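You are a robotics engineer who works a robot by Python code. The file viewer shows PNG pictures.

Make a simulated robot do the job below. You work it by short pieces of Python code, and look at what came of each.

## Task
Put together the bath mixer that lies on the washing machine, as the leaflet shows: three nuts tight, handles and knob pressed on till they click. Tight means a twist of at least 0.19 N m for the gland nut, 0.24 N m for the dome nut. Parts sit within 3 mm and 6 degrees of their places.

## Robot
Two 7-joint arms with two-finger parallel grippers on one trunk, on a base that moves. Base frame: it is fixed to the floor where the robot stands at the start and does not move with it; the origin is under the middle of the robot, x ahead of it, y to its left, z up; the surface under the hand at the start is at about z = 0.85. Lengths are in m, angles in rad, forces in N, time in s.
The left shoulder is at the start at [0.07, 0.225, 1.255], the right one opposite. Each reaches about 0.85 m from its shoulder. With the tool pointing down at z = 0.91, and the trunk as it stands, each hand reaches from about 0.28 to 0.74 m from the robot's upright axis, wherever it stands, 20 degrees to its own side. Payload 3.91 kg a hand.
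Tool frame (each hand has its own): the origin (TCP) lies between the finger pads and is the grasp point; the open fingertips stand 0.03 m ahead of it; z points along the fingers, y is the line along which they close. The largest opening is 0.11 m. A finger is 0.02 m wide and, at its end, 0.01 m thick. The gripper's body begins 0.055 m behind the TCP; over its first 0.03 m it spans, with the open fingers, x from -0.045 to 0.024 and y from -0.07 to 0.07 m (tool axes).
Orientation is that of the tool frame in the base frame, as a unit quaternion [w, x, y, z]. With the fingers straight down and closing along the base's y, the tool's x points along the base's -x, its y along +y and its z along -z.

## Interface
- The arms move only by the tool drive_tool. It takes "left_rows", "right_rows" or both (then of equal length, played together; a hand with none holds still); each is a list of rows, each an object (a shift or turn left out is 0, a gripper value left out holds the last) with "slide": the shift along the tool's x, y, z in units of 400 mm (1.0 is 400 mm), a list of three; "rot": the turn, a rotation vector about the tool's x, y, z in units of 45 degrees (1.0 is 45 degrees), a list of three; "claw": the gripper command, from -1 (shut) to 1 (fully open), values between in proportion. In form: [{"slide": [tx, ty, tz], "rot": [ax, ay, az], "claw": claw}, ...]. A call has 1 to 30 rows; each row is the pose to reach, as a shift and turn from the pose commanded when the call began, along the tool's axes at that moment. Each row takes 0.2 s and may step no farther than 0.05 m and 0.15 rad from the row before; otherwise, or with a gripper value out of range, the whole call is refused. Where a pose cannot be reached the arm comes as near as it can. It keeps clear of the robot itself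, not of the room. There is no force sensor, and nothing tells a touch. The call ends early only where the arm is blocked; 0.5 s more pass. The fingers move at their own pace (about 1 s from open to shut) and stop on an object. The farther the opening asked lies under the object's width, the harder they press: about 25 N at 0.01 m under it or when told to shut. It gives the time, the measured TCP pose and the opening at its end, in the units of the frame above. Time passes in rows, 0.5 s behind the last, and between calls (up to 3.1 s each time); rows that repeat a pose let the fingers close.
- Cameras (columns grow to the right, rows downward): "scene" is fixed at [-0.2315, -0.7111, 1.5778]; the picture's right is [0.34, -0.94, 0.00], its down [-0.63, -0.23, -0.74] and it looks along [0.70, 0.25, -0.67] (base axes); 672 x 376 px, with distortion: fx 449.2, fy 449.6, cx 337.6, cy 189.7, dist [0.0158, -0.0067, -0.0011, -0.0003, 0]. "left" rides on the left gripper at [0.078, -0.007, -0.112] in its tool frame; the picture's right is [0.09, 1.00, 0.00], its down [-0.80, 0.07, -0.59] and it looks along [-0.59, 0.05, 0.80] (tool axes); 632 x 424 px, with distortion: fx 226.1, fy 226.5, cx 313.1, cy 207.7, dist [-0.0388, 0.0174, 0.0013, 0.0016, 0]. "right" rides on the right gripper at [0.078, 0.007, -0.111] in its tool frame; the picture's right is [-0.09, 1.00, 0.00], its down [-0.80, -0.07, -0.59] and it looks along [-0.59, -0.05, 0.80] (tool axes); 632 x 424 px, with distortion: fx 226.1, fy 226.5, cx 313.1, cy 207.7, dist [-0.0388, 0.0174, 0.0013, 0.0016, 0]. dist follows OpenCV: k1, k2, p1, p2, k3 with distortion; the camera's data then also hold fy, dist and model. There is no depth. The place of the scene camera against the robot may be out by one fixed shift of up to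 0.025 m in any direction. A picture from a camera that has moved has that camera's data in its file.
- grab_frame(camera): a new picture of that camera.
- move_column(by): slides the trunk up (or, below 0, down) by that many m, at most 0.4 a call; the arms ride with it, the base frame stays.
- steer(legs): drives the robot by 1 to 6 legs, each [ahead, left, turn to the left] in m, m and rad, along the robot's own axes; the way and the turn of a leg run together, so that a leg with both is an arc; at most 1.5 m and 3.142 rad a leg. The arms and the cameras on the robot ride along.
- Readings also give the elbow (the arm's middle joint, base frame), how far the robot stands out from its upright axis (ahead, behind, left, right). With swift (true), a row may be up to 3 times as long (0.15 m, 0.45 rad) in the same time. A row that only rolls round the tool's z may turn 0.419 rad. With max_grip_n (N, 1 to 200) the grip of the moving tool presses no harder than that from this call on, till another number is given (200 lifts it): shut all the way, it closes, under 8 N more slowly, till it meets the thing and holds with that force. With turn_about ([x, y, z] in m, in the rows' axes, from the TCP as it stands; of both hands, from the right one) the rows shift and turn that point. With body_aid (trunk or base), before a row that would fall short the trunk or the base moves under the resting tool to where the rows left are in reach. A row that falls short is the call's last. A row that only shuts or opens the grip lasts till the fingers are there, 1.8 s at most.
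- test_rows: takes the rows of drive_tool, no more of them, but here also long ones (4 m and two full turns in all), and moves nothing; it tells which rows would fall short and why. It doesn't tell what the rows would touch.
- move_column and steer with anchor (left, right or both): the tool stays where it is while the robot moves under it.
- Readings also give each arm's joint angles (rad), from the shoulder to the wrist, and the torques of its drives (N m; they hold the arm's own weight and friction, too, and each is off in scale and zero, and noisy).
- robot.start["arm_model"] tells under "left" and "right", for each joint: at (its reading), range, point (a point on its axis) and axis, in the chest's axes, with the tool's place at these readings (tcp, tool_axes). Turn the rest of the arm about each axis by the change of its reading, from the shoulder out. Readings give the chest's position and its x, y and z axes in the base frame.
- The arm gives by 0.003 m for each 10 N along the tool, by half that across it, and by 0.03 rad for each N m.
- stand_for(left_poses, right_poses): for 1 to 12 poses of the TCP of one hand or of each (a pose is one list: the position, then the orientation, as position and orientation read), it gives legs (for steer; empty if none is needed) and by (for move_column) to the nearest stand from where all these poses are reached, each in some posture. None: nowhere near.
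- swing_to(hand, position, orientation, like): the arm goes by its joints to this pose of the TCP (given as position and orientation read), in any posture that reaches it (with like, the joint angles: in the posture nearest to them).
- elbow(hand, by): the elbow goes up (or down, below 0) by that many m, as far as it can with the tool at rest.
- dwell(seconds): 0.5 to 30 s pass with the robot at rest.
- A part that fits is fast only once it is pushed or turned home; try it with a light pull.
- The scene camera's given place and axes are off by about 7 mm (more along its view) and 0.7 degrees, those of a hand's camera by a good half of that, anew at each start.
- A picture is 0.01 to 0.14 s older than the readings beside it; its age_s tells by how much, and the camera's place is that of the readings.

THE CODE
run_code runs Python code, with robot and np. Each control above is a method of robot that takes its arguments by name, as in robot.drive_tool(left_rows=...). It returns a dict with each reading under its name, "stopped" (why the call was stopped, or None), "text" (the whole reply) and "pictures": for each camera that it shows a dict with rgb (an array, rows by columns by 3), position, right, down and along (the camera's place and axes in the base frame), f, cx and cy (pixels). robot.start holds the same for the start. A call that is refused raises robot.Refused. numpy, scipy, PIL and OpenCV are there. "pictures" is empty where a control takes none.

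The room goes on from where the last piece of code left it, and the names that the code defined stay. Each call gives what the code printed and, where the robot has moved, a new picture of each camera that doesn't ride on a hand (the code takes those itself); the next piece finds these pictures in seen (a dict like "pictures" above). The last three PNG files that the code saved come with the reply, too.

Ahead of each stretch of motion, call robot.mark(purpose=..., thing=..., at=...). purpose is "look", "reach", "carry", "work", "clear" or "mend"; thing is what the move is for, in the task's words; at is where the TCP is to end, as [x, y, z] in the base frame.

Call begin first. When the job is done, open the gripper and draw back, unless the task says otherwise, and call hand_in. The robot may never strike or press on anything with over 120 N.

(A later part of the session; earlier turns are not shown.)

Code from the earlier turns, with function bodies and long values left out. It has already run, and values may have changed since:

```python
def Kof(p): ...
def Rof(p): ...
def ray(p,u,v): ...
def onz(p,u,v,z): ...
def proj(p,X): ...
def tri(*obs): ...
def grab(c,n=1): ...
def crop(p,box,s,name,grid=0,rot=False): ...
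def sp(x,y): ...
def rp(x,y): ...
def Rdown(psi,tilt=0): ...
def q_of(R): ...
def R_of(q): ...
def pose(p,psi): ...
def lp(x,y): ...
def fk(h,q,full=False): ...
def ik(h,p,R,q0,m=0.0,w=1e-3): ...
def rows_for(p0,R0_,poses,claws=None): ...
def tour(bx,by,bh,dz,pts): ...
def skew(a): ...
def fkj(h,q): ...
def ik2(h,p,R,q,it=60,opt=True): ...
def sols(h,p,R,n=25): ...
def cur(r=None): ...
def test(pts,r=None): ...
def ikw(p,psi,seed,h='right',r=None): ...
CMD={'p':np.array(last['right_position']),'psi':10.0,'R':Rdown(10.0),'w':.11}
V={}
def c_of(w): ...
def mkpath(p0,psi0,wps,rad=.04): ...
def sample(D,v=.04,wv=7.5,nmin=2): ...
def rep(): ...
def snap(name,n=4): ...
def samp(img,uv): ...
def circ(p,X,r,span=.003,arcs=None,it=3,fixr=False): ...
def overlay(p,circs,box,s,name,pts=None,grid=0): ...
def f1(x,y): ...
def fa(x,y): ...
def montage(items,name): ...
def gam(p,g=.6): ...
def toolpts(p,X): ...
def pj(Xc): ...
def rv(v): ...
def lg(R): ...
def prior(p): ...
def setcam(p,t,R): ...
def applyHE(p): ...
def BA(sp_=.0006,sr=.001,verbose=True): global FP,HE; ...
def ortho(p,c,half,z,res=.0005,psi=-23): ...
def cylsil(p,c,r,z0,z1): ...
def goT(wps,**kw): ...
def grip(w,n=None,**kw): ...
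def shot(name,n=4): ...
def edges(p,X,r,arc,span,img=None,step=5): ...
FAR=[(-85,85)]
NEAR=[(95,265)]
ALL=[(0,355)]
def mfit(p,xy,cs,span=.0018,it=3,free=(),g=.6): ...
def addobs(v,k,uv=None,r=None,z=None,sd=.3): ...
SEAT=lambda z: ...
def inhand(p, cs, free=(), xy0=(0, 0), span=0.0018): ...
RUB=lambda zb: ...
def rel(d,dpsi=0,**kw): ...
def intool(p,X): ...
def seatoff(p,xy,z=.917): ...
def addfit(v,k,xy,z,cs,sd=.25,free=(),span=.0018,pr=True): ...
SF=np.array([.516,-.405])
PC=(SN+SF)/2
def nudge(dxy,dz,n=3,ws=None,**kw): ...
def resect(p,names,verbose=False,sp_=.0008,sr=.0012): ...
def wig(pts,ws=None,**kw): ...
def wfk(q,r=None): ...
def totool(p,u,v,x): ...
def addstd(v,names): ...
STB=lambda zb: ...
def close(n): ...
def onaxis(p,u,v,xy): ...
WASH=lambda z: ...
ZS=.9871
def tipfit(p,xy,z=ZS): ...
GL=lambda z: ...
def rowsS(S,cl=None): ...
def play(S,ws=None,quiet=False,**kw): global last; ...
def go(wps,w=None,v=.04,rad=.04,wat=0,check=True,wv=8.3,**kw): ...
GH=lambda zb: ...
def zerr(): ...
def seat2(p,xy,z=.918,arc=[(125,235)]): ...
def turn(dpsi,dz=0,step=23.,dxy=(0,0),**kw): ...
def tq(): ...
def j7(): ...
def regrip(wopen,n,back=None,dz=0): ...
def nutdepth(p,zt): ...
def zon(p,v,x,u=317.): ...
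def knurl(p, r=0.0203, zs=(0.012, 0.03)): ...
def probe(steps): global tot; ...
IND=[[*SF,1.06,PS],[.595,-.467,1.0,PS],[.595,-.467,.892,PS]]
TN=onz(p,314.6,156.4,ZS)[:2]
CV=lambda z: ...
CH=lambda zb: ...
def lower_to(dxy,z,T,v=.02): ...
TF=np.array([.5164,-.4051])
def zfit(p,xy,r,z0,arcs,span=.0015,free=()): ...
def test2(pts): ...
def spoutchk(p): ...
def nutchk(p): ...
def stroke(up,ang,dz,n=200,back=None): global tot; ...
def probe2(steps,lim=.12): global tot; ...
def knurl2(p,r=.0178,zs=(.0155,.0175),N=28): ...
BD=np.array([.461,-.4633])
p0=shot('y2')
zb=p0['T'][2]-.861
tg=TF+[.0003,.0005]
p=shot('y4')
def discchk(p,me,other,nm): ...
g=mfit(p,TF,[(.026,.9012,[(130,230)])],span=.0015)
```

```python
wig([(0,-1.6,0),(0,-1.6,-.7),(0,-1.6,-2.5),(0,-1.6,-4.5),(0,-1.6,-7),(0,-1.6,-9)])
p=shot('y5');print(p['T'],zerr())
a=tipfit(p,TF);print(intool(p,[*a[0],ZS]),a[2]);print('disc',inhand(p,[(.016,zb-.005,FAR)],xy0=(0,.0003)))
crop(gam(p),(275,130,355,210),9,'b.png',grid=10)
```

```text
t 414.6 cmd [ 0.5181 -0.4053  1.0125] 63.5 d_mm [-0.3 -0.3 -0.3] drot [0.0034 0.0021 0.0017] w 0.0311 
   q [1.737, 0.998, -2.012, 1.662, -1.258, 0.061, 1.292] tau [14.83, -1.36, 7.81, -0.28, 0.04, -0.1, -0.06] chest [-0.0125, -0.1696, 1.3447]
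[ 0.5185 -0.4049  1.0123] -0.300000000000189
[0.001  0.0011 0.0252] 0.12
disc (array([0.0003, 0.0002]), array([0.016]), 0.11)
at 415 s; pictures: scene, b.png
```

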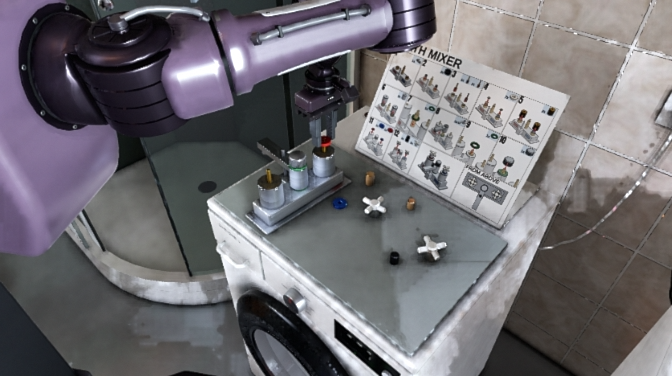

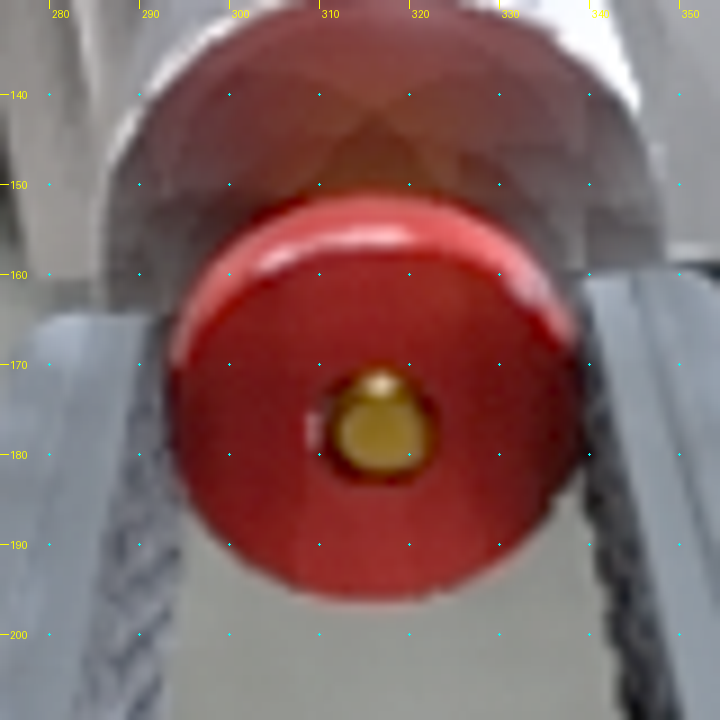

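```python
wig([(.4,.5,-2),(.4,.5,-8),(.4,.5,-15),(.4,.5,-21),(.4,.5,-24),(.4,.5,-25.5)])
p=shot('y6');print(p['T'],zerr(),p['T'][2]-zb)
if zerr()<.8:
    wig([(0,0,-1.5)]);print(zerr())
robot.mark(purpose='clear',thing='red disc',at=[*TF,1.03])
grip(.046)
p=shot('y7');print(p['T']);a=tipfit(p,TF);print(a,zfit(p,a[0],.016,.961,[(-85,-25),(25,85)]))
crop(gam(p),(265,130,365,220),8,'b.png',grid=10)
```

```text
t 416.0 cmd [ 0.5175 -0.4054  0.987 ] 63.5 d_mm [0.1 0.8 2.8] drot [ 0.0028 -0.0006  0.0017] w 0.0311 
   q [1.682, 0.984, -2.019, 1.634, -1.208, 0.038, 1.281] tau [12.91, -1.32, 6.54, 0.15, 0.13, 0.04, -0.08] chest [-0.0127, -0.1695, 1.3447]
[ 0.5177 -0.4055  0.9893] 2.7999999999998026 0.9572756340794164
t 416.7 cmd [ 0.5175 -0.4054  0.987 ] 63.5 d_mm [-0.1  0.2 -1.3] drot [0.0034 0.0021 0.0017] w 0.0459 
   q [1.679, 0.984, -2.021, 1.634, -1.204, 0.037, 1.281] tau [15.13, -0.14, 7.75, 0.51, 0.01, -0.07, 0.02] chest [-0.0119, -0.1686, 1.344]
[ 0.517  -0.4056  0.9866]
(array([ 0.5164, -0.406 ]), array([0.0039]), 0.14) (np.float64(0.9625), array([-0.0001,  0.    ]), array([0.016]), 0.13)
at 417 s; pictures: scene, b.png
```

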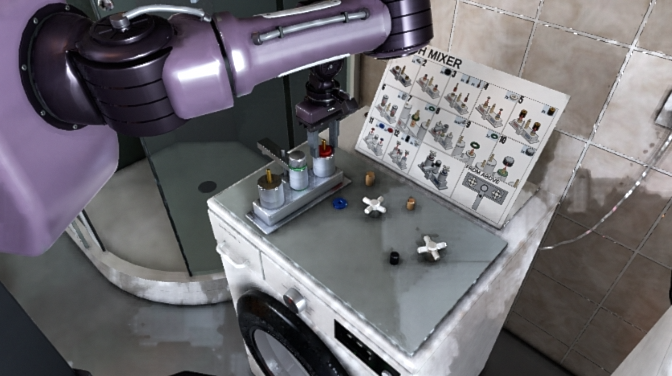

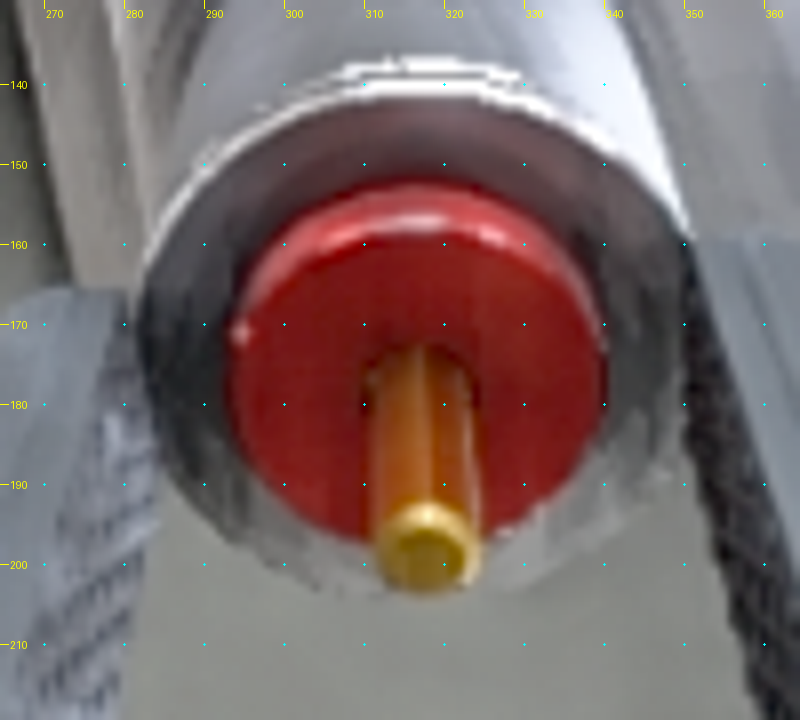

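```python
g=BD+(Rdown(60.5)@np.array([.002,0,0]))[:2]
robot.mark(purpose='reach',thing='blue disc',at=[*g,.8915])
go([[.5175,-.4054,1.025,63.5],[*g,1.02,60.5],[*g,.937,60.5]],rad=.025)
p=shot('y8');print(p['T'])
G=mfit(p,BD,[(.0157,.866,FAR),(.0046,.866,NEAR)],free=[0,1]);print(G,intool(p,[*G[0],.866]))
print('cover',intool(p,[*SF[:2],.955]),'dome',intool(p,[*PC[:2],.98]))
crop(p,(0,0,632,424),2,'a.png')
```

```text
t 418.6 cmd [ 0.46  -0.465  0.937] 60.5 d_mm [-0.9 -1.   0. ] drot [0.0017 0.001  0.003 ] w 0.0459 
   q [1.587, 1.203, -2.079, 1.754, -1.08, -0.086, 1.216] tau [11.79, -0.4, 7.2, 0.7, 0.01, -0.06, -0.01] chest [-0.0126, -0.1687, 1.3451]
[ 0.4593 -0.4657  0.9373]
(array([ 0.4615, -0.4629]), array([0.0157, 0.0048]), 0.11) [-0.0035 -0.0006  0.0713]
cover [-0.0808 -0.0197 -0.0176] dome [-0.0771  0.0552 -0.0426]
at 419 s; pictures: scene, a.png
```

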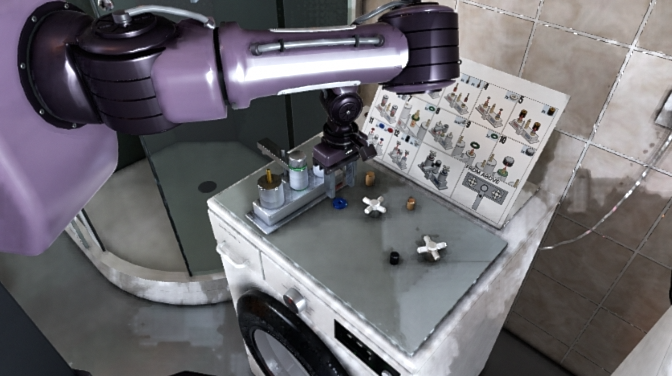

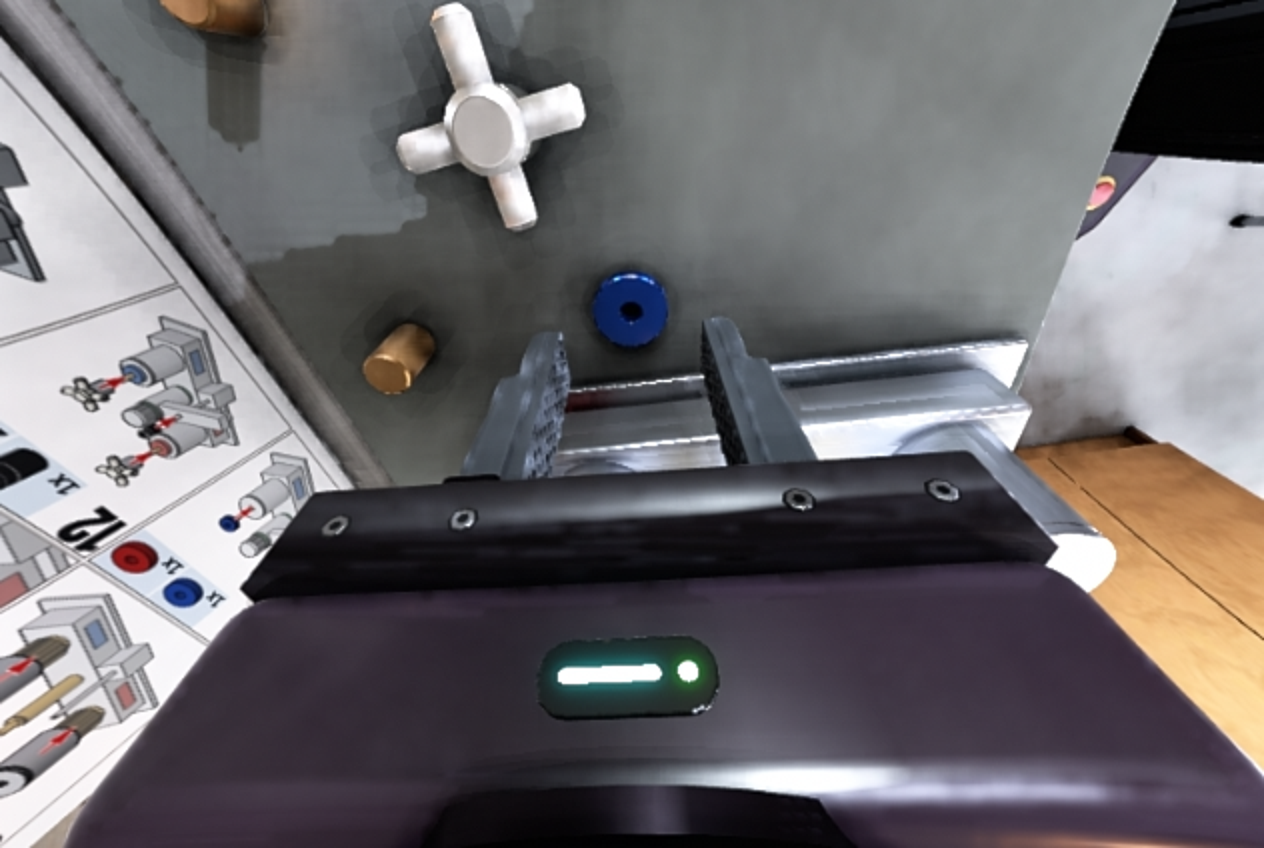

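```python
lower_to((-1.8,-.7),.8917,p['T'],v=.015);print(zerr())
close(200)
p0=shot('z2')
robot.mark(purpose='carry',thing='blue disc',at=[*TN,.987])
wig([(0,0,2),(0,0,7),(0,0,14)])
p=shot('z3');print(p0['T'],p['T'])
zb=p0['T'][2]-.861
for q in(p0,p): print(inhand(q,[(.0158,zb-.005,FAR),(.0046,zb-.005,NEAR)],free=[0,1],xy0=(-.0015,.0003)))
montage([(gam(p0),(275,135,355,210),7),(gam(p),(275,135,355,210),7)],'a.png')
```

```text
t 420.0 cmd [ 0.4615 -0.4638  0.8914] 60.5 d_mm [-2.2  0.4 -0.5] drot [0.    0.    0.003] w 0.0459 
   q [1.522, 1.124, -2.154, 1.669, -0.944, -0.082, 1.213] tau [12.74, 1.02, 6.49, 1.32, 0.01, -0.07, -0.04] chest [-0.0129, -0.1703, 1.3446]
-0.4950707092488127
t 421.4 cmd [ 0.4615 -0.4638  0.8914] 60.5 d_mm [-0.1  0.4 -1.1] drot [0.0017 0.001  0.0047] w 0.0287 
   q [1.52, 1.121, -2.152, 1.665, -0.946, -0.079, 1.213] tau [12.84, 0.65, 6.67, 1.04, -0.07, 0.0, -0.01] chest [-0.013, -0.1703, 1.3446]
t 422.4 cmd [ 0.4615 -0.4638  0.9054] 60.5 d_mm [-1.1  0.5 -0.5] drot [ 0.0027 -0.0007  0.0047] w 0.0287 
   q [1.55, 1.147, -2.138, 1.696, -0.986, -0.08, 1.216] tau [12.07, 0.0, 6.78, 0.76, -0.12, 0.1, -0.01] chest [-0.0132, -0.1703, 1.3446]
[ 0.4618 -0.4633  0.891 ] [ 0.4606 -0.4631  0.9047]
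(array([-0.0001,  0.0003]), array([0.0164, 0.0043]), 0.1)
(array([-0.0009,  0.0003]), array([0.0157, 0.005 ]), 0.15)
at 422 s; pictures: scene, a.png
```

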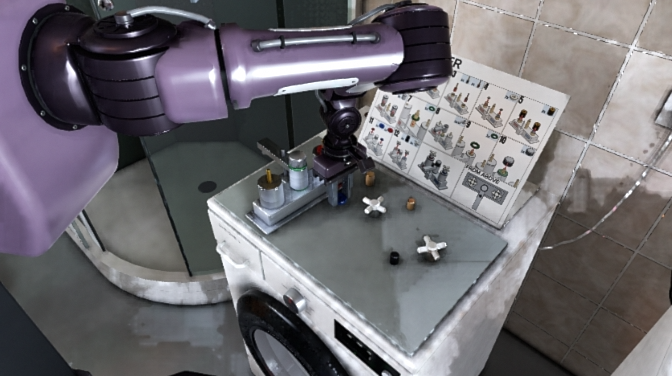

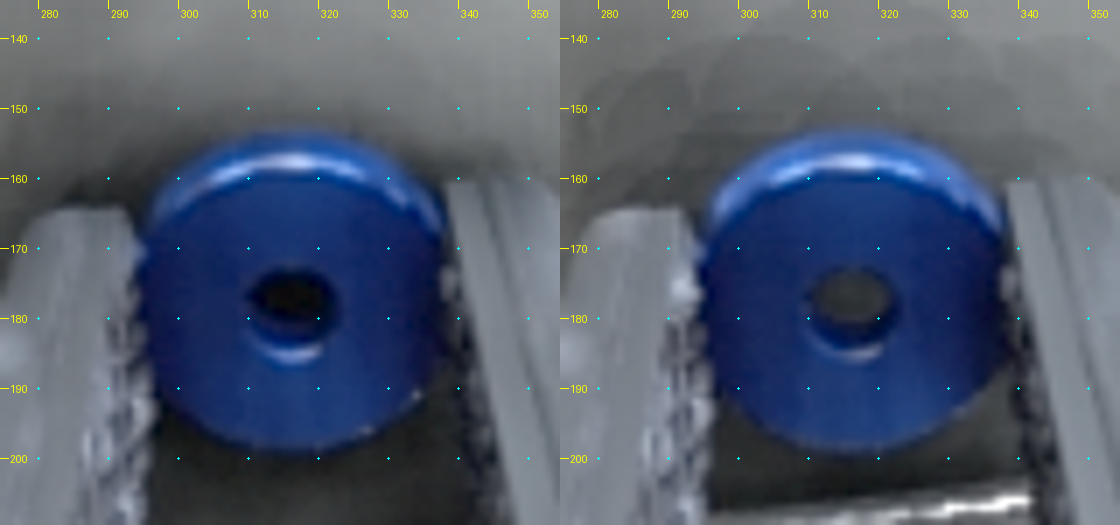

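```python
h=np.array([-.0006,.0003,0]);tg=TN-(Rdown(63.5)@h)[:2]+[.0005,0]
go([[.4608,-.4648,.975,60.5],[.44,-.43,1.04,62],[*tg,1.042,63.5],[*tg,1.02,63.5]],rad=.02,v=.028)
p=shot('z4');print(p['T'])
a=tipfit(p,TF);e=TN+a[0]-TF;print('via other tip',intool(p,[*e,ZS]),a[2])
print('disc',inhand(p,[(.016,zb-.005,FAR),(.0046,zb-.005,NEAR)],xy0=(-.0006,.0003)))
overlay(gam(p),[([*e,ZS],.0039),([*e,.955],.026)],(275,110,355,210),9,'b.png')
```

```text
t 425.2 cmd [ 0.3824 -0.3386  1.02  ] 63.5 d_mm [-1.6 -0.5  0.7] drot [-0.0011  0.0017  0.0017] w 0.0287 
   q [1.747, 1.063, -1.997, 2.201, -1.3, -0.093, 1.745] tau [11.54, -0.41, 6.67, 1.4, 0.02, -0.07, -0.07] chest [-0.0132, -0.17, 1.345]
[ 0.3813 -0.3388  1.0203]
via other tip [-0.0017 -0.0005  0.0332] 0.15
disc (array([-0.0004,  0.0004]), array([0.016 , 0.0046]), 0.2)
at 425 s; pictures: scene, b.png
```

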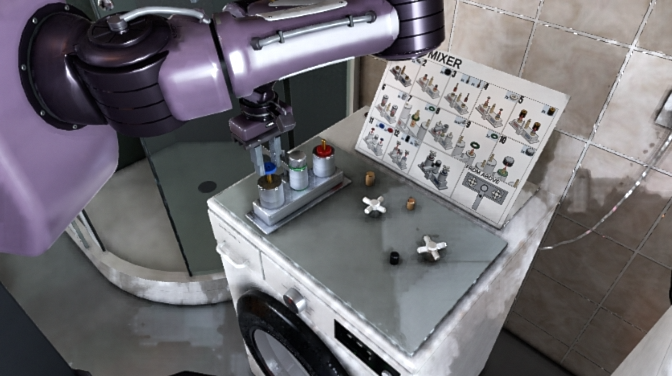

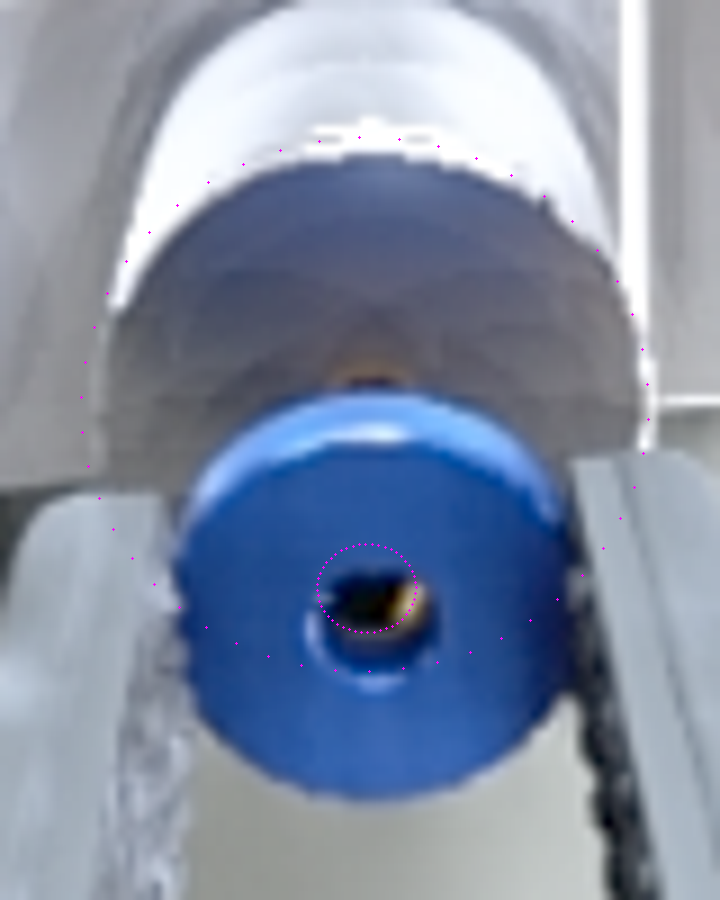

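```python
wig([(-.9,-.3,0),(-.9,-.3,-.7),(-.9,-.3,-2.5),(-.9,-.3,-4.5),(-.9,-.3,-7),(-.9,-.3,-9.5)])
p=shot('z5');print(p['T'],zerr())
a=tipfit(p,TN);print(intool(p,[*a[0],ZS]),a[2]);print('disc',inhand(p,[(.016,zb-.005,FAR)],xy0=(-.0005,.0003)))
crop(gam(p),(275,130,355,210),9,'b.png',grid=10)
```

```text
t 426.7 cmd [ 0.3831 -0.338   1.0105] 63.5 d_mm [ 0.2  1.  -0.3] drot [-0.0021  0.0034  0.0017] w 0.0287 
   q [1.721, 1.049, -2.004, 2.182, -1.281, -0.112, 1.737] tau [11.93, -0.68, 6.78, 1.52, 0.0, -0.02, -0.02] chest [-0.0121, -0.1688, 1.3445]
[ 0.3829 -0.3375  1.0106] -0.29999999999996696
[0.0005 0.0004 0.0235] 0.11
disc (array([-0.0001,  0.0001]), array([0.016]), 0.13)
at 427 s; pictures: scene, b.png
```

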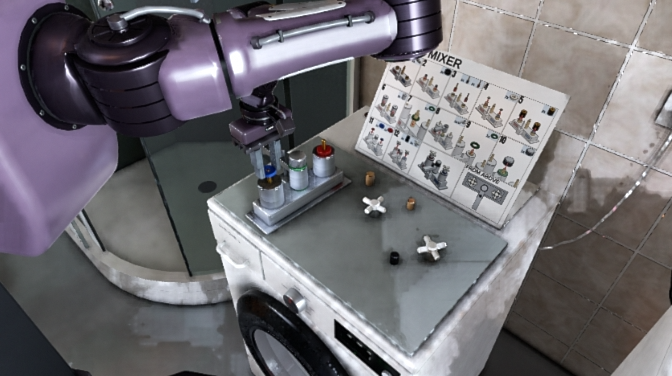

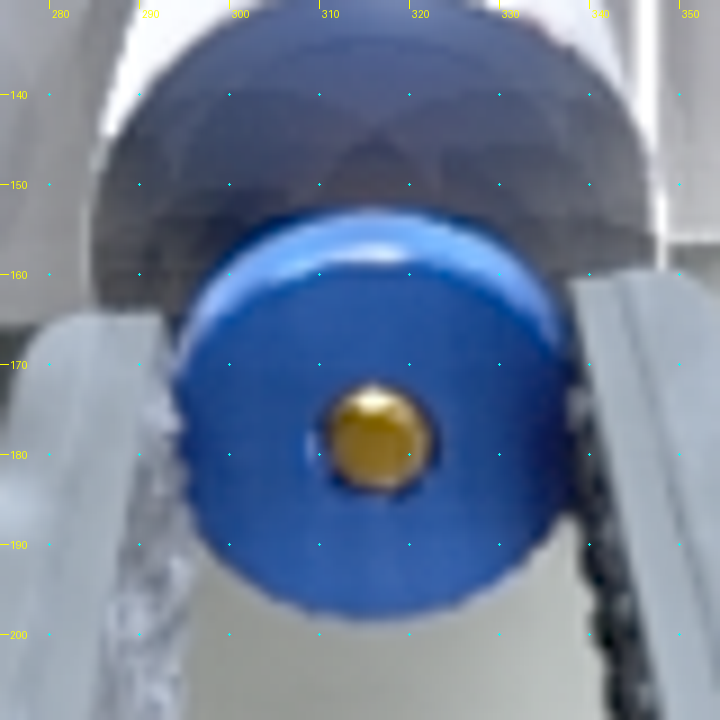

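```python
wig([(.2,.1,-2),(.2,.1,-8),(.2,.1,-15),(.2,.1,-21),(.2,.1,-23.8)])
p=shot('z6');print(p['T'],zerr(),p['T'][2]-zb)
robot.mark(purpose='clear',thing='blue disc',at=[*TN,1.03])
grip(.046)
p=shot('z7');print(p['T']);a=tipfit(p,TN);print(a,zfit(p,a[0],.016,.962,[(-85,-25),(25,85)]))
crop(gam(p),(265,130,365,220),6,'b.png',grid=10)
def views(X,hgt=.025,n=6):
    sc=[]
    for k,q in V.items():
        try:
            u=proj(q,np.array([[*X,.861+hgt],[*X,.861]]));dd=(np.r_[X,.87]-q['position'])@q['along']
            if dd>0 and (u[:,0]>25).all() and (u[:,0]<607).all() and (u[:,1]>20).all() and (u[:,1]<220).all(): sc.append((round(np.linalg.norm(u[0]-u[1]),1),round(dd,3),k,u.mean(0).round()))
        except Exception as e: pass
    return sorted(sc,key=lambda t:-t[0])[:n],sorted(sc,key=lambda t:t[1])[:n]
KB=np.array([.342,-.619]);CA=np.array([.3813,-.6843]);CB=np.array([.459,-.5443])
for X in(KB,CA,CB): print(views(X))
```

```text
t 427.9 cmd [ 0.3829 -0.3381  0.9867] 63.5 d_mm [0.6 1.3 1.9] drot [-0.0045 -0.0004  0.0017] w 0.0287 
   q [1.665, 1.037, -2.026, 2.147, -1.23, -0.164, 1.709] tau [10.09, -0.09, 5.4, 1.85, 0.0, 0.11, -0.07] chest [-0.0122, -0.1688, 1.3446]
[ 0.3836 -0.3376  0.9889] 1.9000000000001238 0.9588558017104444
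t 428.9 cmd [ 0.3829 -0.3381  0.9867] 63.5 d_mm [-0.1  0.1  0.6] drot [-0.0045 -0.0004  0.0017] w 0.0459 
   q [1.663, 1.037, -2.026, 2.147, -1.227, -0.166, 1.709] tau [11.34, -0.88, 7.03, 1.94, -0.07, -0.08, 0.01] chest [-0.0121, -0.1689, 1.3444]
[ 0.3828 -0.3384  0.9874]
(array([ 0.3823, -0.3376]), array([0.0039]), 0.11) (np.float64(0.9629), array([ 0.0004, -0.0003]), array([0.016]), 0.15)
([(np.float64(32.7), np.float64(0.131), 'w1', array([112.,  23.])), (np.float64(25.8), np.float64(0.226), 'x0', array([ 48., 111.])), (np.float64(21.0), np.float64(0.223), 's8', array([484., 201.])), (np.float64(18.9), np.float64(0.208), 'a2', array([443., 188.])), (np.float64(18.9), np.float64(0.208), 'v1', array([211., 208.])), (np.float64(17.3), np.float64(0.249), 's5', array([469., 188.]))], [(np.float64(16.7), np.float64(0.129), 'w7', array([417.,  57.])), (np.float64(32.7), np.float64(0.131), 'w1', array([112.,  23.])), (np.float64(18.9), np.float64(0.208), 'a2', array([443., 188.])), (np.float64(18.9), np.float64(0.208), 'v1', array([211., 208.])), (np.float64(21.0), np.float64(0.223), 's8', array([484., 201.])), (np.float64(25.8), np.float64(0.226), 'x0', array([ 48., 111.]))])
([(np.float64(35.5), np.float64(0.159), 'v2', array([ 85., 199.])), (np.float64(34.0), np.float64(0.138), 'w7', array([533.,  89.])), (np.float64(31.8), np.float64(0.147), 't2', array([500., 179.])), (np.float64(31.0), np.float64(0.169), 'v3', array([ 99., 188.])), (np.float64(27.8), np.float64(0.157), 't3', array([490., 168.])), (np.float64(26.1), np.float64(0.147), 'g2', array([442., 179.]))], [(np.float64(34.0), np.float64(0.138), 'w7', array([533.,  89.])), (np.float64(26.1), np.float64(0.147), 'g2', array([442., 179.])), (np.float64(31.8), np.float64(0.147), 't2', array([500., 179.])), (np.float64(27.8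), np.float64(0.157), 't3', array([490., 168.])), (np.float64(35.5), np.float64(0.159), 'v2', array([ 85., 199.])), (np.float64(24.0), np.float64(0.167), 'n2', array([443., 192.]))])
([(np.float64(40.0), np.float64(0.144), 'y2', array([561., 167.])), (np.float64(34.0), np.float64(0.156), 'y3', array([543., 159.])), (np.float64(27.4), np.float64(0.173), 'y1', array([521., 147.])), (np.float64(27.1), np.float64(0.149), 'l2', array([505.,  26.])), (np.float64(25.1), np.float64(0.216), 'n9', array([544., 171.])), (np.float64(18.8), np.float64(0.127), 'f2', array([225., 120.]))], [(np.float64(16.6), np.float64(0.109), 'z2', array([226.,  60.])), (np.float64(14.0), np.float64(0.121), 'z3', array([233.,  60.])), (np.float64(12.4), np.float64(0.127), 'd2', array([253.,  91.])), (np.float64(11.7), np.float64(0.127), 'd3', array([255.,  88.])), (np.float64(18.8), np.float64(0.127), 'f2', array([225., 120.])), (np.float64(18.7), np.float64(0.127), 'f3', array([226., 121.]))])
at 429 s; pictures: scene, b.png
```

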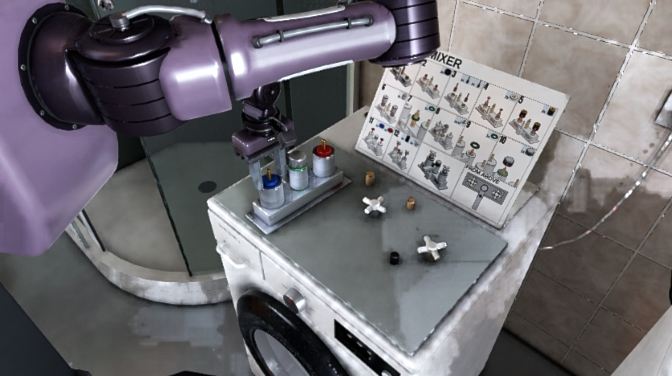

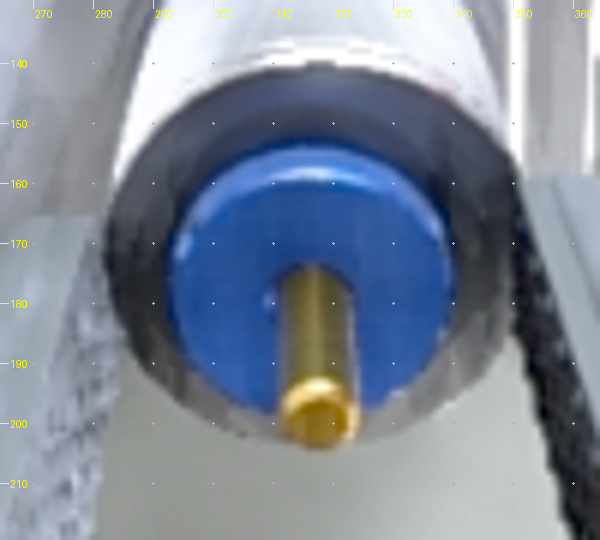

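```python
def around(k,X,half,s,z=.875):
    u=proj(V[k],[*X,z])[0];x0=int(u[0]-half);y0=max(0,int(u[1]-half));return (gam(V[k]),(x0,y0,x0+2*half,y0+2*half),s)
montage([around('w7',KB,28,7),around('w1',KB,32,6),around('v1',KB,20,10)],'a.png')
montage([around('y2',CB,68,4),around('z2',CB,68,4)],'b.png')
montage([around('v2',CA,68,4),around('w7',CA,68,4)],'c.png')
```

```text
at 429 s; pictures: a.png, b.png, c.png
```

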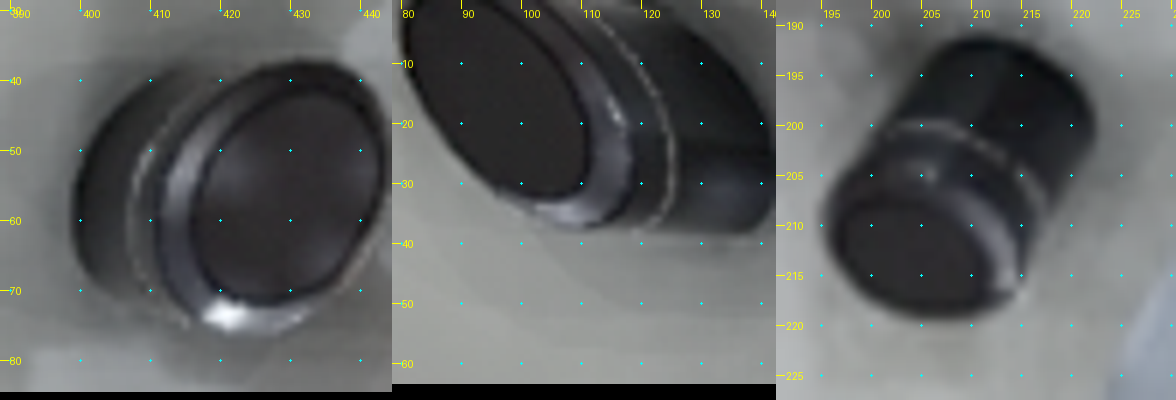

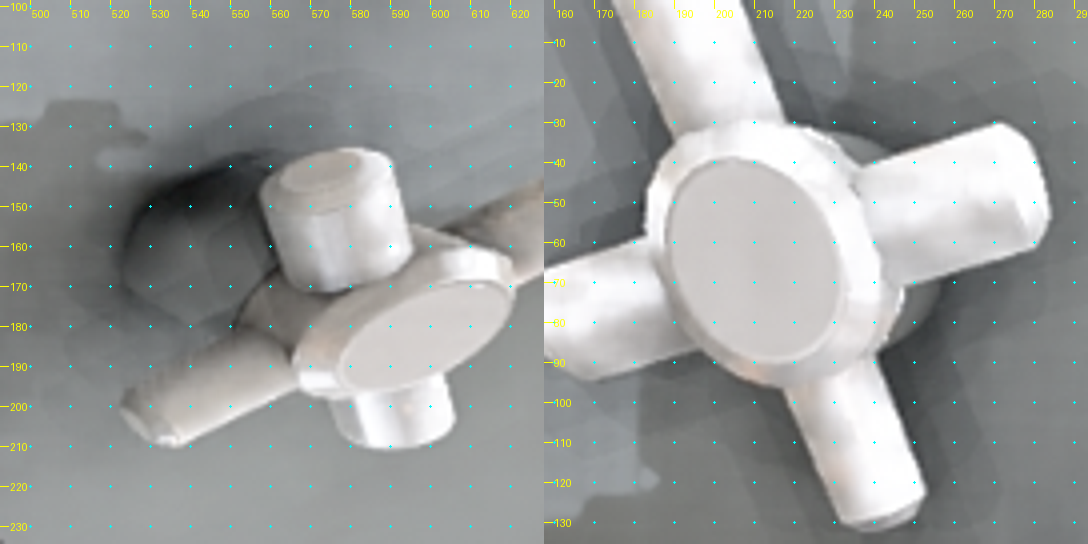

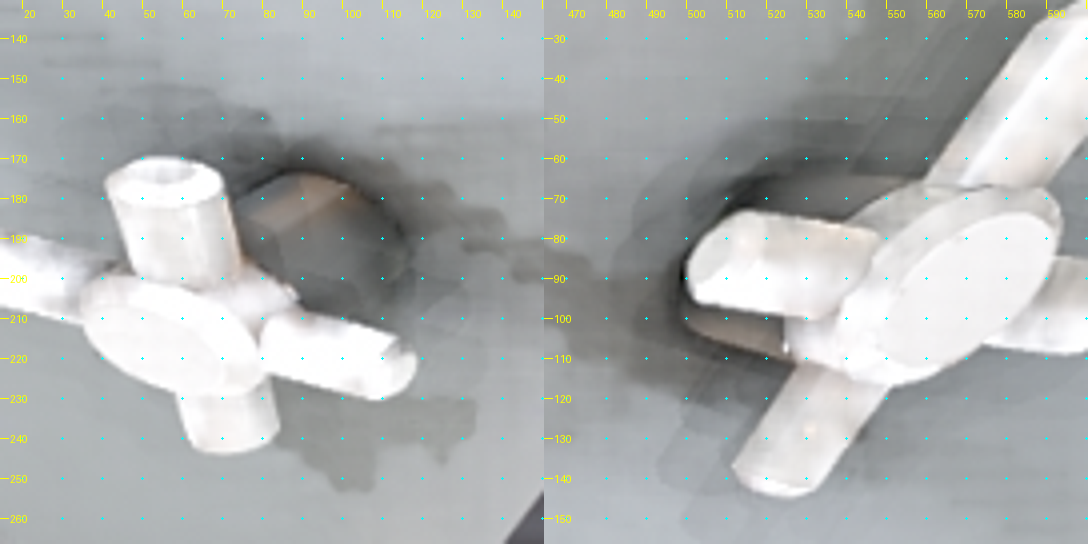

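```python
kt=tri((V['w7'],429.5,56.5),(V['v1'],205.3,213),(V['w1'],95.5,14));print('knob top',kt)
KB=kt[0][:2]
print(mfit(V['w7'],KB,[(.0072,kt[0][2],ALL),(.009,.861,[(120,240)])],free=[0,1],span=.001))
print(mfit(V['v1'],KB,[(.0072,kt[0][2],[(100,260)]),(.009,.861,[(120,240)])],free=[0,1],span=.001))
cb=tri((V['y2'],599,183),(V['z2'],209,64),(V['y8'],483/2-.5,132/2-.5));print('B top',cb)
ca=tri((V['v2'],57,216),(V['w7'],568.5,97),(V['t1'],968/2-.5,330/2-.5));print('A top',ca)
print('B arm end',tri((V['y2'],572.5,141.5),(V['y8'],449/2-.5,8/2-.5)), tri((V['y2'],528,204),(V['z2'],237.5,127)))
for nm,k,pts,c in(('B','y8',[(449,10),(580,104),(521,224),(402,153)],cb[0]),('A','t1',[(931,262),(1044,276),(979,378),(882,364)],ca[0])):
    for z in(.889,):
        E=np.array([onz(V[k],u/2-.5,v/2-.5,z) for u,v in pts]);d=E[:,:2]-E[:,:2].mean(0)
        print(nm,E.mean(0),np.linalg.norm(d,axis=1),np.degrees(np.arctan2(d[:,1],d[:,0])).round(1))
print(mfit(V['y2'],cb[0],[(.01,cb[0][2],ALL),(.0125,.861,[(120,240)])],free=[0,1],span=.0015))
```

```text
knob top (array([ 0.3444, -0.6205,  0.8829]), [0.0005, 0.001, 0.0008])
(array([ 0.3449, -0.6211]), array([0.0075, 0.0095]), 0.1)
(array([ 0.3443, -0.6213]), array([0.0071, 0.0093]), 0.07)
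B top (array([ 0.459 , -0.5444,  0.8959]), [0.0008, 0.0004, 0.0007])
A top (array([ 0.3819, -0.6859,  0.8945]), [0.0011, 0.001, 0.0002])
B arm end (array([ 0.4527, -0.5682,  0.8631]), [0.0086, 0.0086]) (array([ 0.4709, -0.5189,  0.889 ]), [0.0004, 0.0004])
B [ 0.4586 -0.5442  0.889 ] [0.0278 0.0285 0.028  0.0287] [-111.9  158.1   68.5  -22.2]
A [ 0.3826 -0.6861  0.889 ] [0.0289 0.0285 0.0295 0.028 ] [ -55.1 -146.3  124.    32.4]
(array([ 0.4594, -0.5447]), array([0.0091, 0.0132]), 0.13)
at 429 s; pictures: none, as the robot has not moved
```

```python
KB=np.array([.3445,-.621]);CB=np.array([.459,-.5443]);CA=np.array([.382,-.686]);PIN=np.array([.4712,-.3268])
A=[[.3829,-.3381,1.028,63.5],[.36,-.47,1.015,63.5],[*KB,.96,63.5],[*KB,.93,63.5]]
B=[[*KB,.895,63.5],[*KB,.94,63.5],[.37,-.52,.96,63.5],[.43,-.42,1.05,63.5],[*PIN,1.04,63.5],[*PIN,.985,63.5]]
t=test2(A+B+IND);print(t)
if 'every row' in t:
    robot.mark(purpose='reach',thing='black knob',at=[*KB,.895])
    go(A,w=.04,wat=5,rad=.025)
    p=shot('k5');print(p['T'])
    G=mfit(p,KB,[(.0092,.8805,[(-80,80)]),(.0093,.861,[(125,235)])],span=.002);print(G,intool(p,[*G[0],.88]))
    overlay(gam(p),[([*G[0],.8805],.0092),([*G[0],.861],.0093),([*G[0],.883],.0073)],(290,125,342,180),14,'b.png')
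```

```text
every row is in reach
t 431.8 cmd [ 0.3445 -0.621   0.93  ] 63.5 d_mm [-1.2  0.   0.7] drot [ 0.0011 -0.0017  0.0045] w 0.0398 
   q [1.602, 1.796, -2.103, 1.85, -1.082, -0.141, 0.654] tau [3.83, 0.21, 7.31, 1.85, -0.12, -0.1, -0.02] chest [-0.0131, -0.1708, 1.3432]
[ 0.3431 -0.6215  0.9313]
(array([ 0.3427, -0.6205]), array([0.0092, 0.0093]), 0.19) [-0.0007  0.0008  0.0513]
at 432 s; pictures: scene, b.png
```

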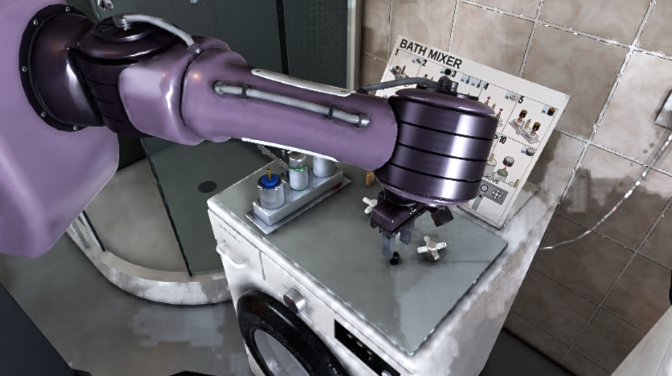

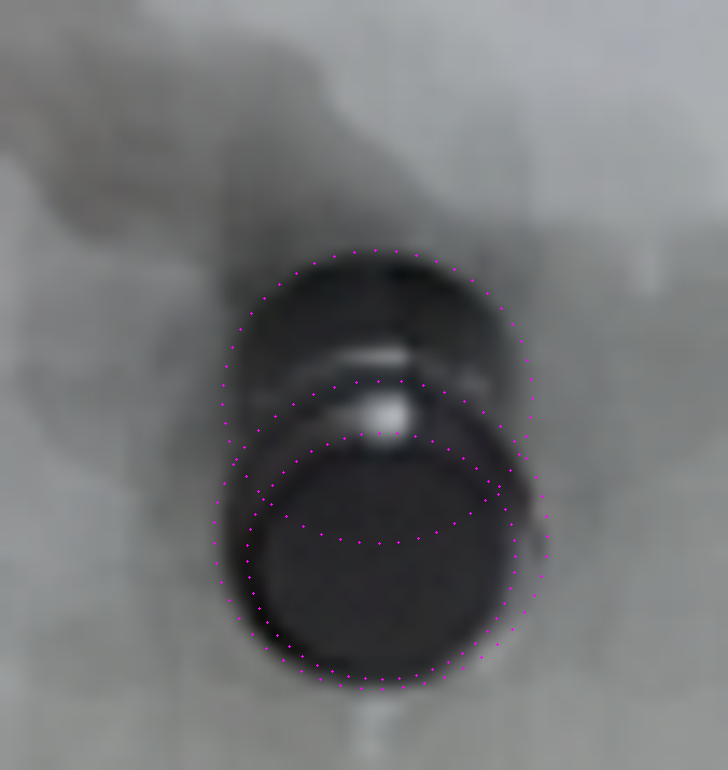

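```python
lower_to((-.6,.5),.8955,p['T'],v=.015);print(zerr())
close(200)
p0=shot('k6')
robot.mark(purpose='carry',thing='black knob',at=[*PIN,.99])
go([[*(CMD['p']+[0,0,.016]),63.5],[*(CMD['p']+[.005,.025,.022]),63.5]],v=.012,rad=.008)
p=shot('k7');print(p0['T'],p['T'])
zb=p0['T'][2]-.861
KC=lambda:[(.0088,zb-.0195,[(-60,60)]),(.0088,zb,[(130,230)])]
for q in(p0,p): print(inhand(q,KC(),free=[0,1],xy0=(0,.0003),span=.0015))
montage([(gam(p0,.5),(285,145,345,210),9),(gam(p,.5),(285,145,345,210),9)],'a.png')
```

```text
t 433.0 cmd [ 0.3443 -0.6202  0.8942] 63.5 d_mm [-0.5 -0.6 -0. ] drot [ 0.0011 -0.0017  0.0045] w 0.0398 
   q [1.541, 1.707, -2.194, 1.784, -0.927, -0.127, 0.67] tau [4.17, 1.39, 6.61, 1.56, -0.08, -0.01, -0.03] chest [-0.013, -0.171, 1.3432]
-0.02421095123827932
t 434.4 cmd [ 0.3443 -0.6202  0.8942] 63.5 d_mm [-0.7 -0.9 -0.1] drot [ 0.0028 -0.0006  0.0045] w 0.0169 
   q [1.541, 1.707, -2.192, 1.784, -0.927, -0.126, 0.668] tau [4.51, 0.81, 6.43, 1.4, -0.06, 0.0, -0.02] chest [-0.0132, -0.1709, 1.3432]
t 436.0 cmd [ 0.3493 -0.5952  0.9162] 63.5 d_mm [-1.3  1.4 -0.1] drot [ 0.0028 -0.0006  0.0045] w 0.0169 
   q [1.555, 1.721, -2.126, 1.876, -1.019, -0.162, 0.744] tau [4.66, 0.75, 6.9, 1.74, -0.1, -0.02, -0.01] chest [-0.0131, -0.1708, 1.3432]
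[ 0.3443 -0.6209  0.8947] [ 0.3481 -0.5937  0.9169]
(array([0.    , 0.0001]), array([0.0091, 0.0091]), 0.06)
(array([-0.0002,  0.0001]), array([0.009 , 0.0092]), 0.07)
at 436 s; pictures: scene, a.png
```

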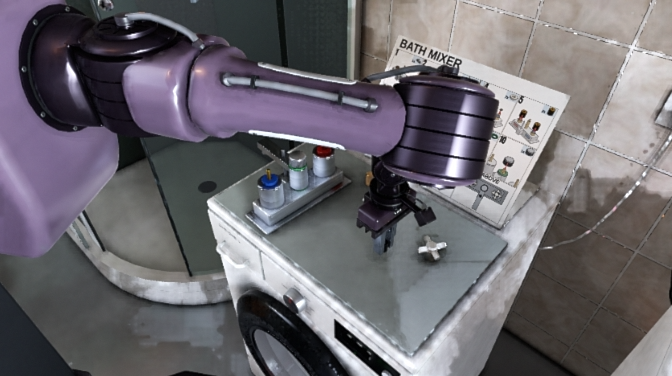

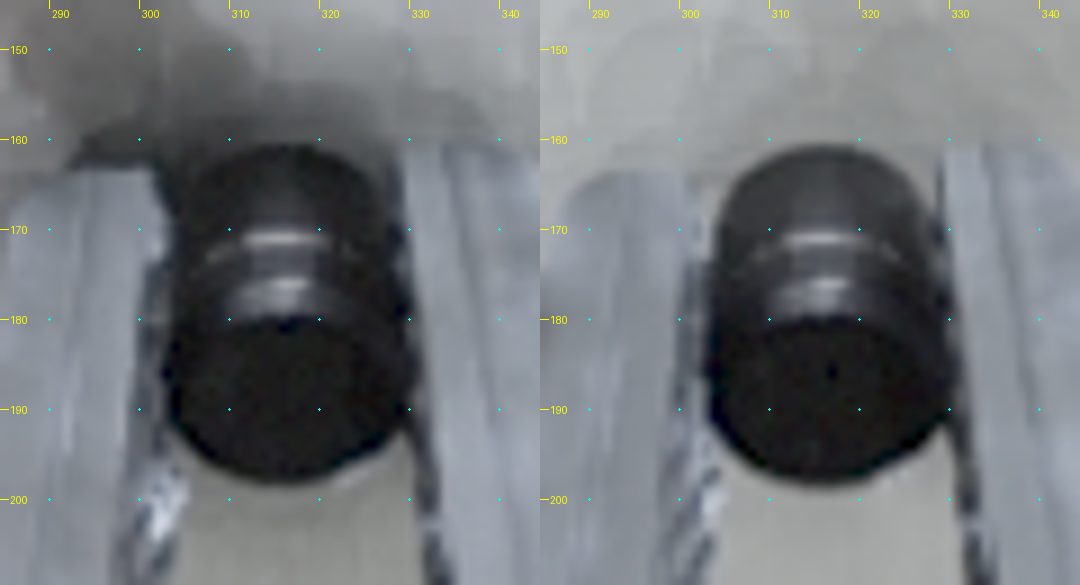

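```python
obs=[]
for k in('w4','w8','y4','z4','u7','v4','x0'):
    q=V[k];sh=[]
    for t_ in(TN,TF):
        u=proj(q,[*t_,ZS])[0]
        if 15<u[0]<617 and 12<u[1]<226 and not(285<u[0]<345 and u[1]>145): sh.append(tipfit(q,t_)[0]-t_)
    u=proj(q,[*PIN,.9706])[0]
    if not sh or u[1]>228: continue
    sh=np.mean(sh,0);f=mfit(q,PIN+sh,[(.003,.9702,[(-90,90)])],span=.001);print(k,u.round(),f[0]-sh,f[2],q['position'])
    obs.append((q,*proj(q,[*f[0],.9702])[0]))
print(tri(*obs))
montage([(gam(V[k],.8),(int(proj(V[k],[*PIN,.965])[0][0])-18,int(proj(V[k],[*PIN,.965])[0][1])-18,int(proj(V[k],[*PIN,.965])[0][0])+18,int(proj(V[k],[*PIN,.965])[0][1])+18),10) for k in('w4','y4','u7')],'a.png')
```

```text
w4 [377. 129.] [ 0.472  -0.3276] 0.13 [ 0.4091 -0.3099  1.1283]
w8 [376. 129.] [ 0.4721 -0.3265] 0.08 [ 0.4114 -0.3087  1.1238]
y4 [403. 208.] [ 0.4713 -0.3265] 0.17 [ 0.4784 -0.4688  1.1313]
z4 [238. 221.] [ 0.4719 -0.3258] 0.09 [ 0.3444 -0.4026  1.1308]
u7 [318. 226.] [ 0.4713 -0.3264] 0.05 [ 0.4309 -0.3968  1.0654]
x0 [385. 184.] [ 0.4729 -0.3261] 0.22 [ 0.3786 -0.3488  1.1099]
(array([ 0.472 , -0.3264,  0.971 ]), [0.0002, 0.0011, 0.0007, 0.0005, 0.0008, 0.0005])
at 436 s; pictures: a.png
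```

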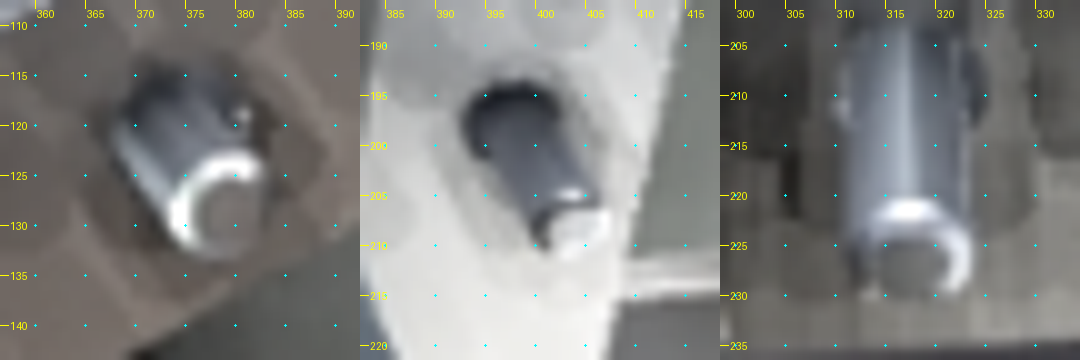

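```python
PIN=np.array([.4716,-.3267]);tg=PIN+[.0005,0]
go([[.37,-.52,.945,63.5],[.425,-.43,1.048,63.5],[*tg,1.04,63.5],[*tg,1.0075,63.5]],rad=.025,v=.028)
p=shot('k8');print(p['T'])
def pinchk(p):
    a=tipfit(p,TN)[0];b=tipfit(p,TF)[0];u=(b-a)/np.linalg.norm(b-a);v=np.array([-u[1],u[0]])
    u0=(TF-TN)/np.linalg.norm(TF-TN);v0=np.array([-u0[1],u0[0]]);r=PIN-(TN+TF)/2
    e=(a+b)/2+u*(r@u0)+v*(r@v0);print('pin in tool',intool(p,[*e,.9706]),'base',np.linalg.norm(b-a));return e
e=pinchk(p);print(inhand(p,[(.009,zb-.0195,[(-60,60)]),(.0091,zb,[(130,230)])],xy0=(0,.0001),span=.0012))
overlay(gam(p,.7),[([*e,.9706],.0035),([*e,.9535],.0035)],(285,125,345,205),10,'b.png');crop(p,(0,0,632,424),2,'a.png')
```

```text
t 439.6 cmd [ 0.4721 -0.3267  1.0075] 63.5 d_mm [ 0.6 -0.3  0. ] drot [ 0.0028 -0.0006  0.0045] w 0.0169 
   q [1.728, 0.887, -2.004, 1.848, -1.243, 0.009, 1.578] tau [14.69, -1.25, 7.67, 0.35, -0.01, -0.03, -0.07] chest [-0.0119, -0.1684, 1.3429]
[ 0.4722 -0.3273  1.0081]
pin in tool [-0.0008 -0.0001  0.0375] base 0.14939378282867816
(array([-0.0001,  0.    ]), array([0.009 , 0.0091]), 0.19)
at 440 s; pictures: scene, b.png, a.png
```

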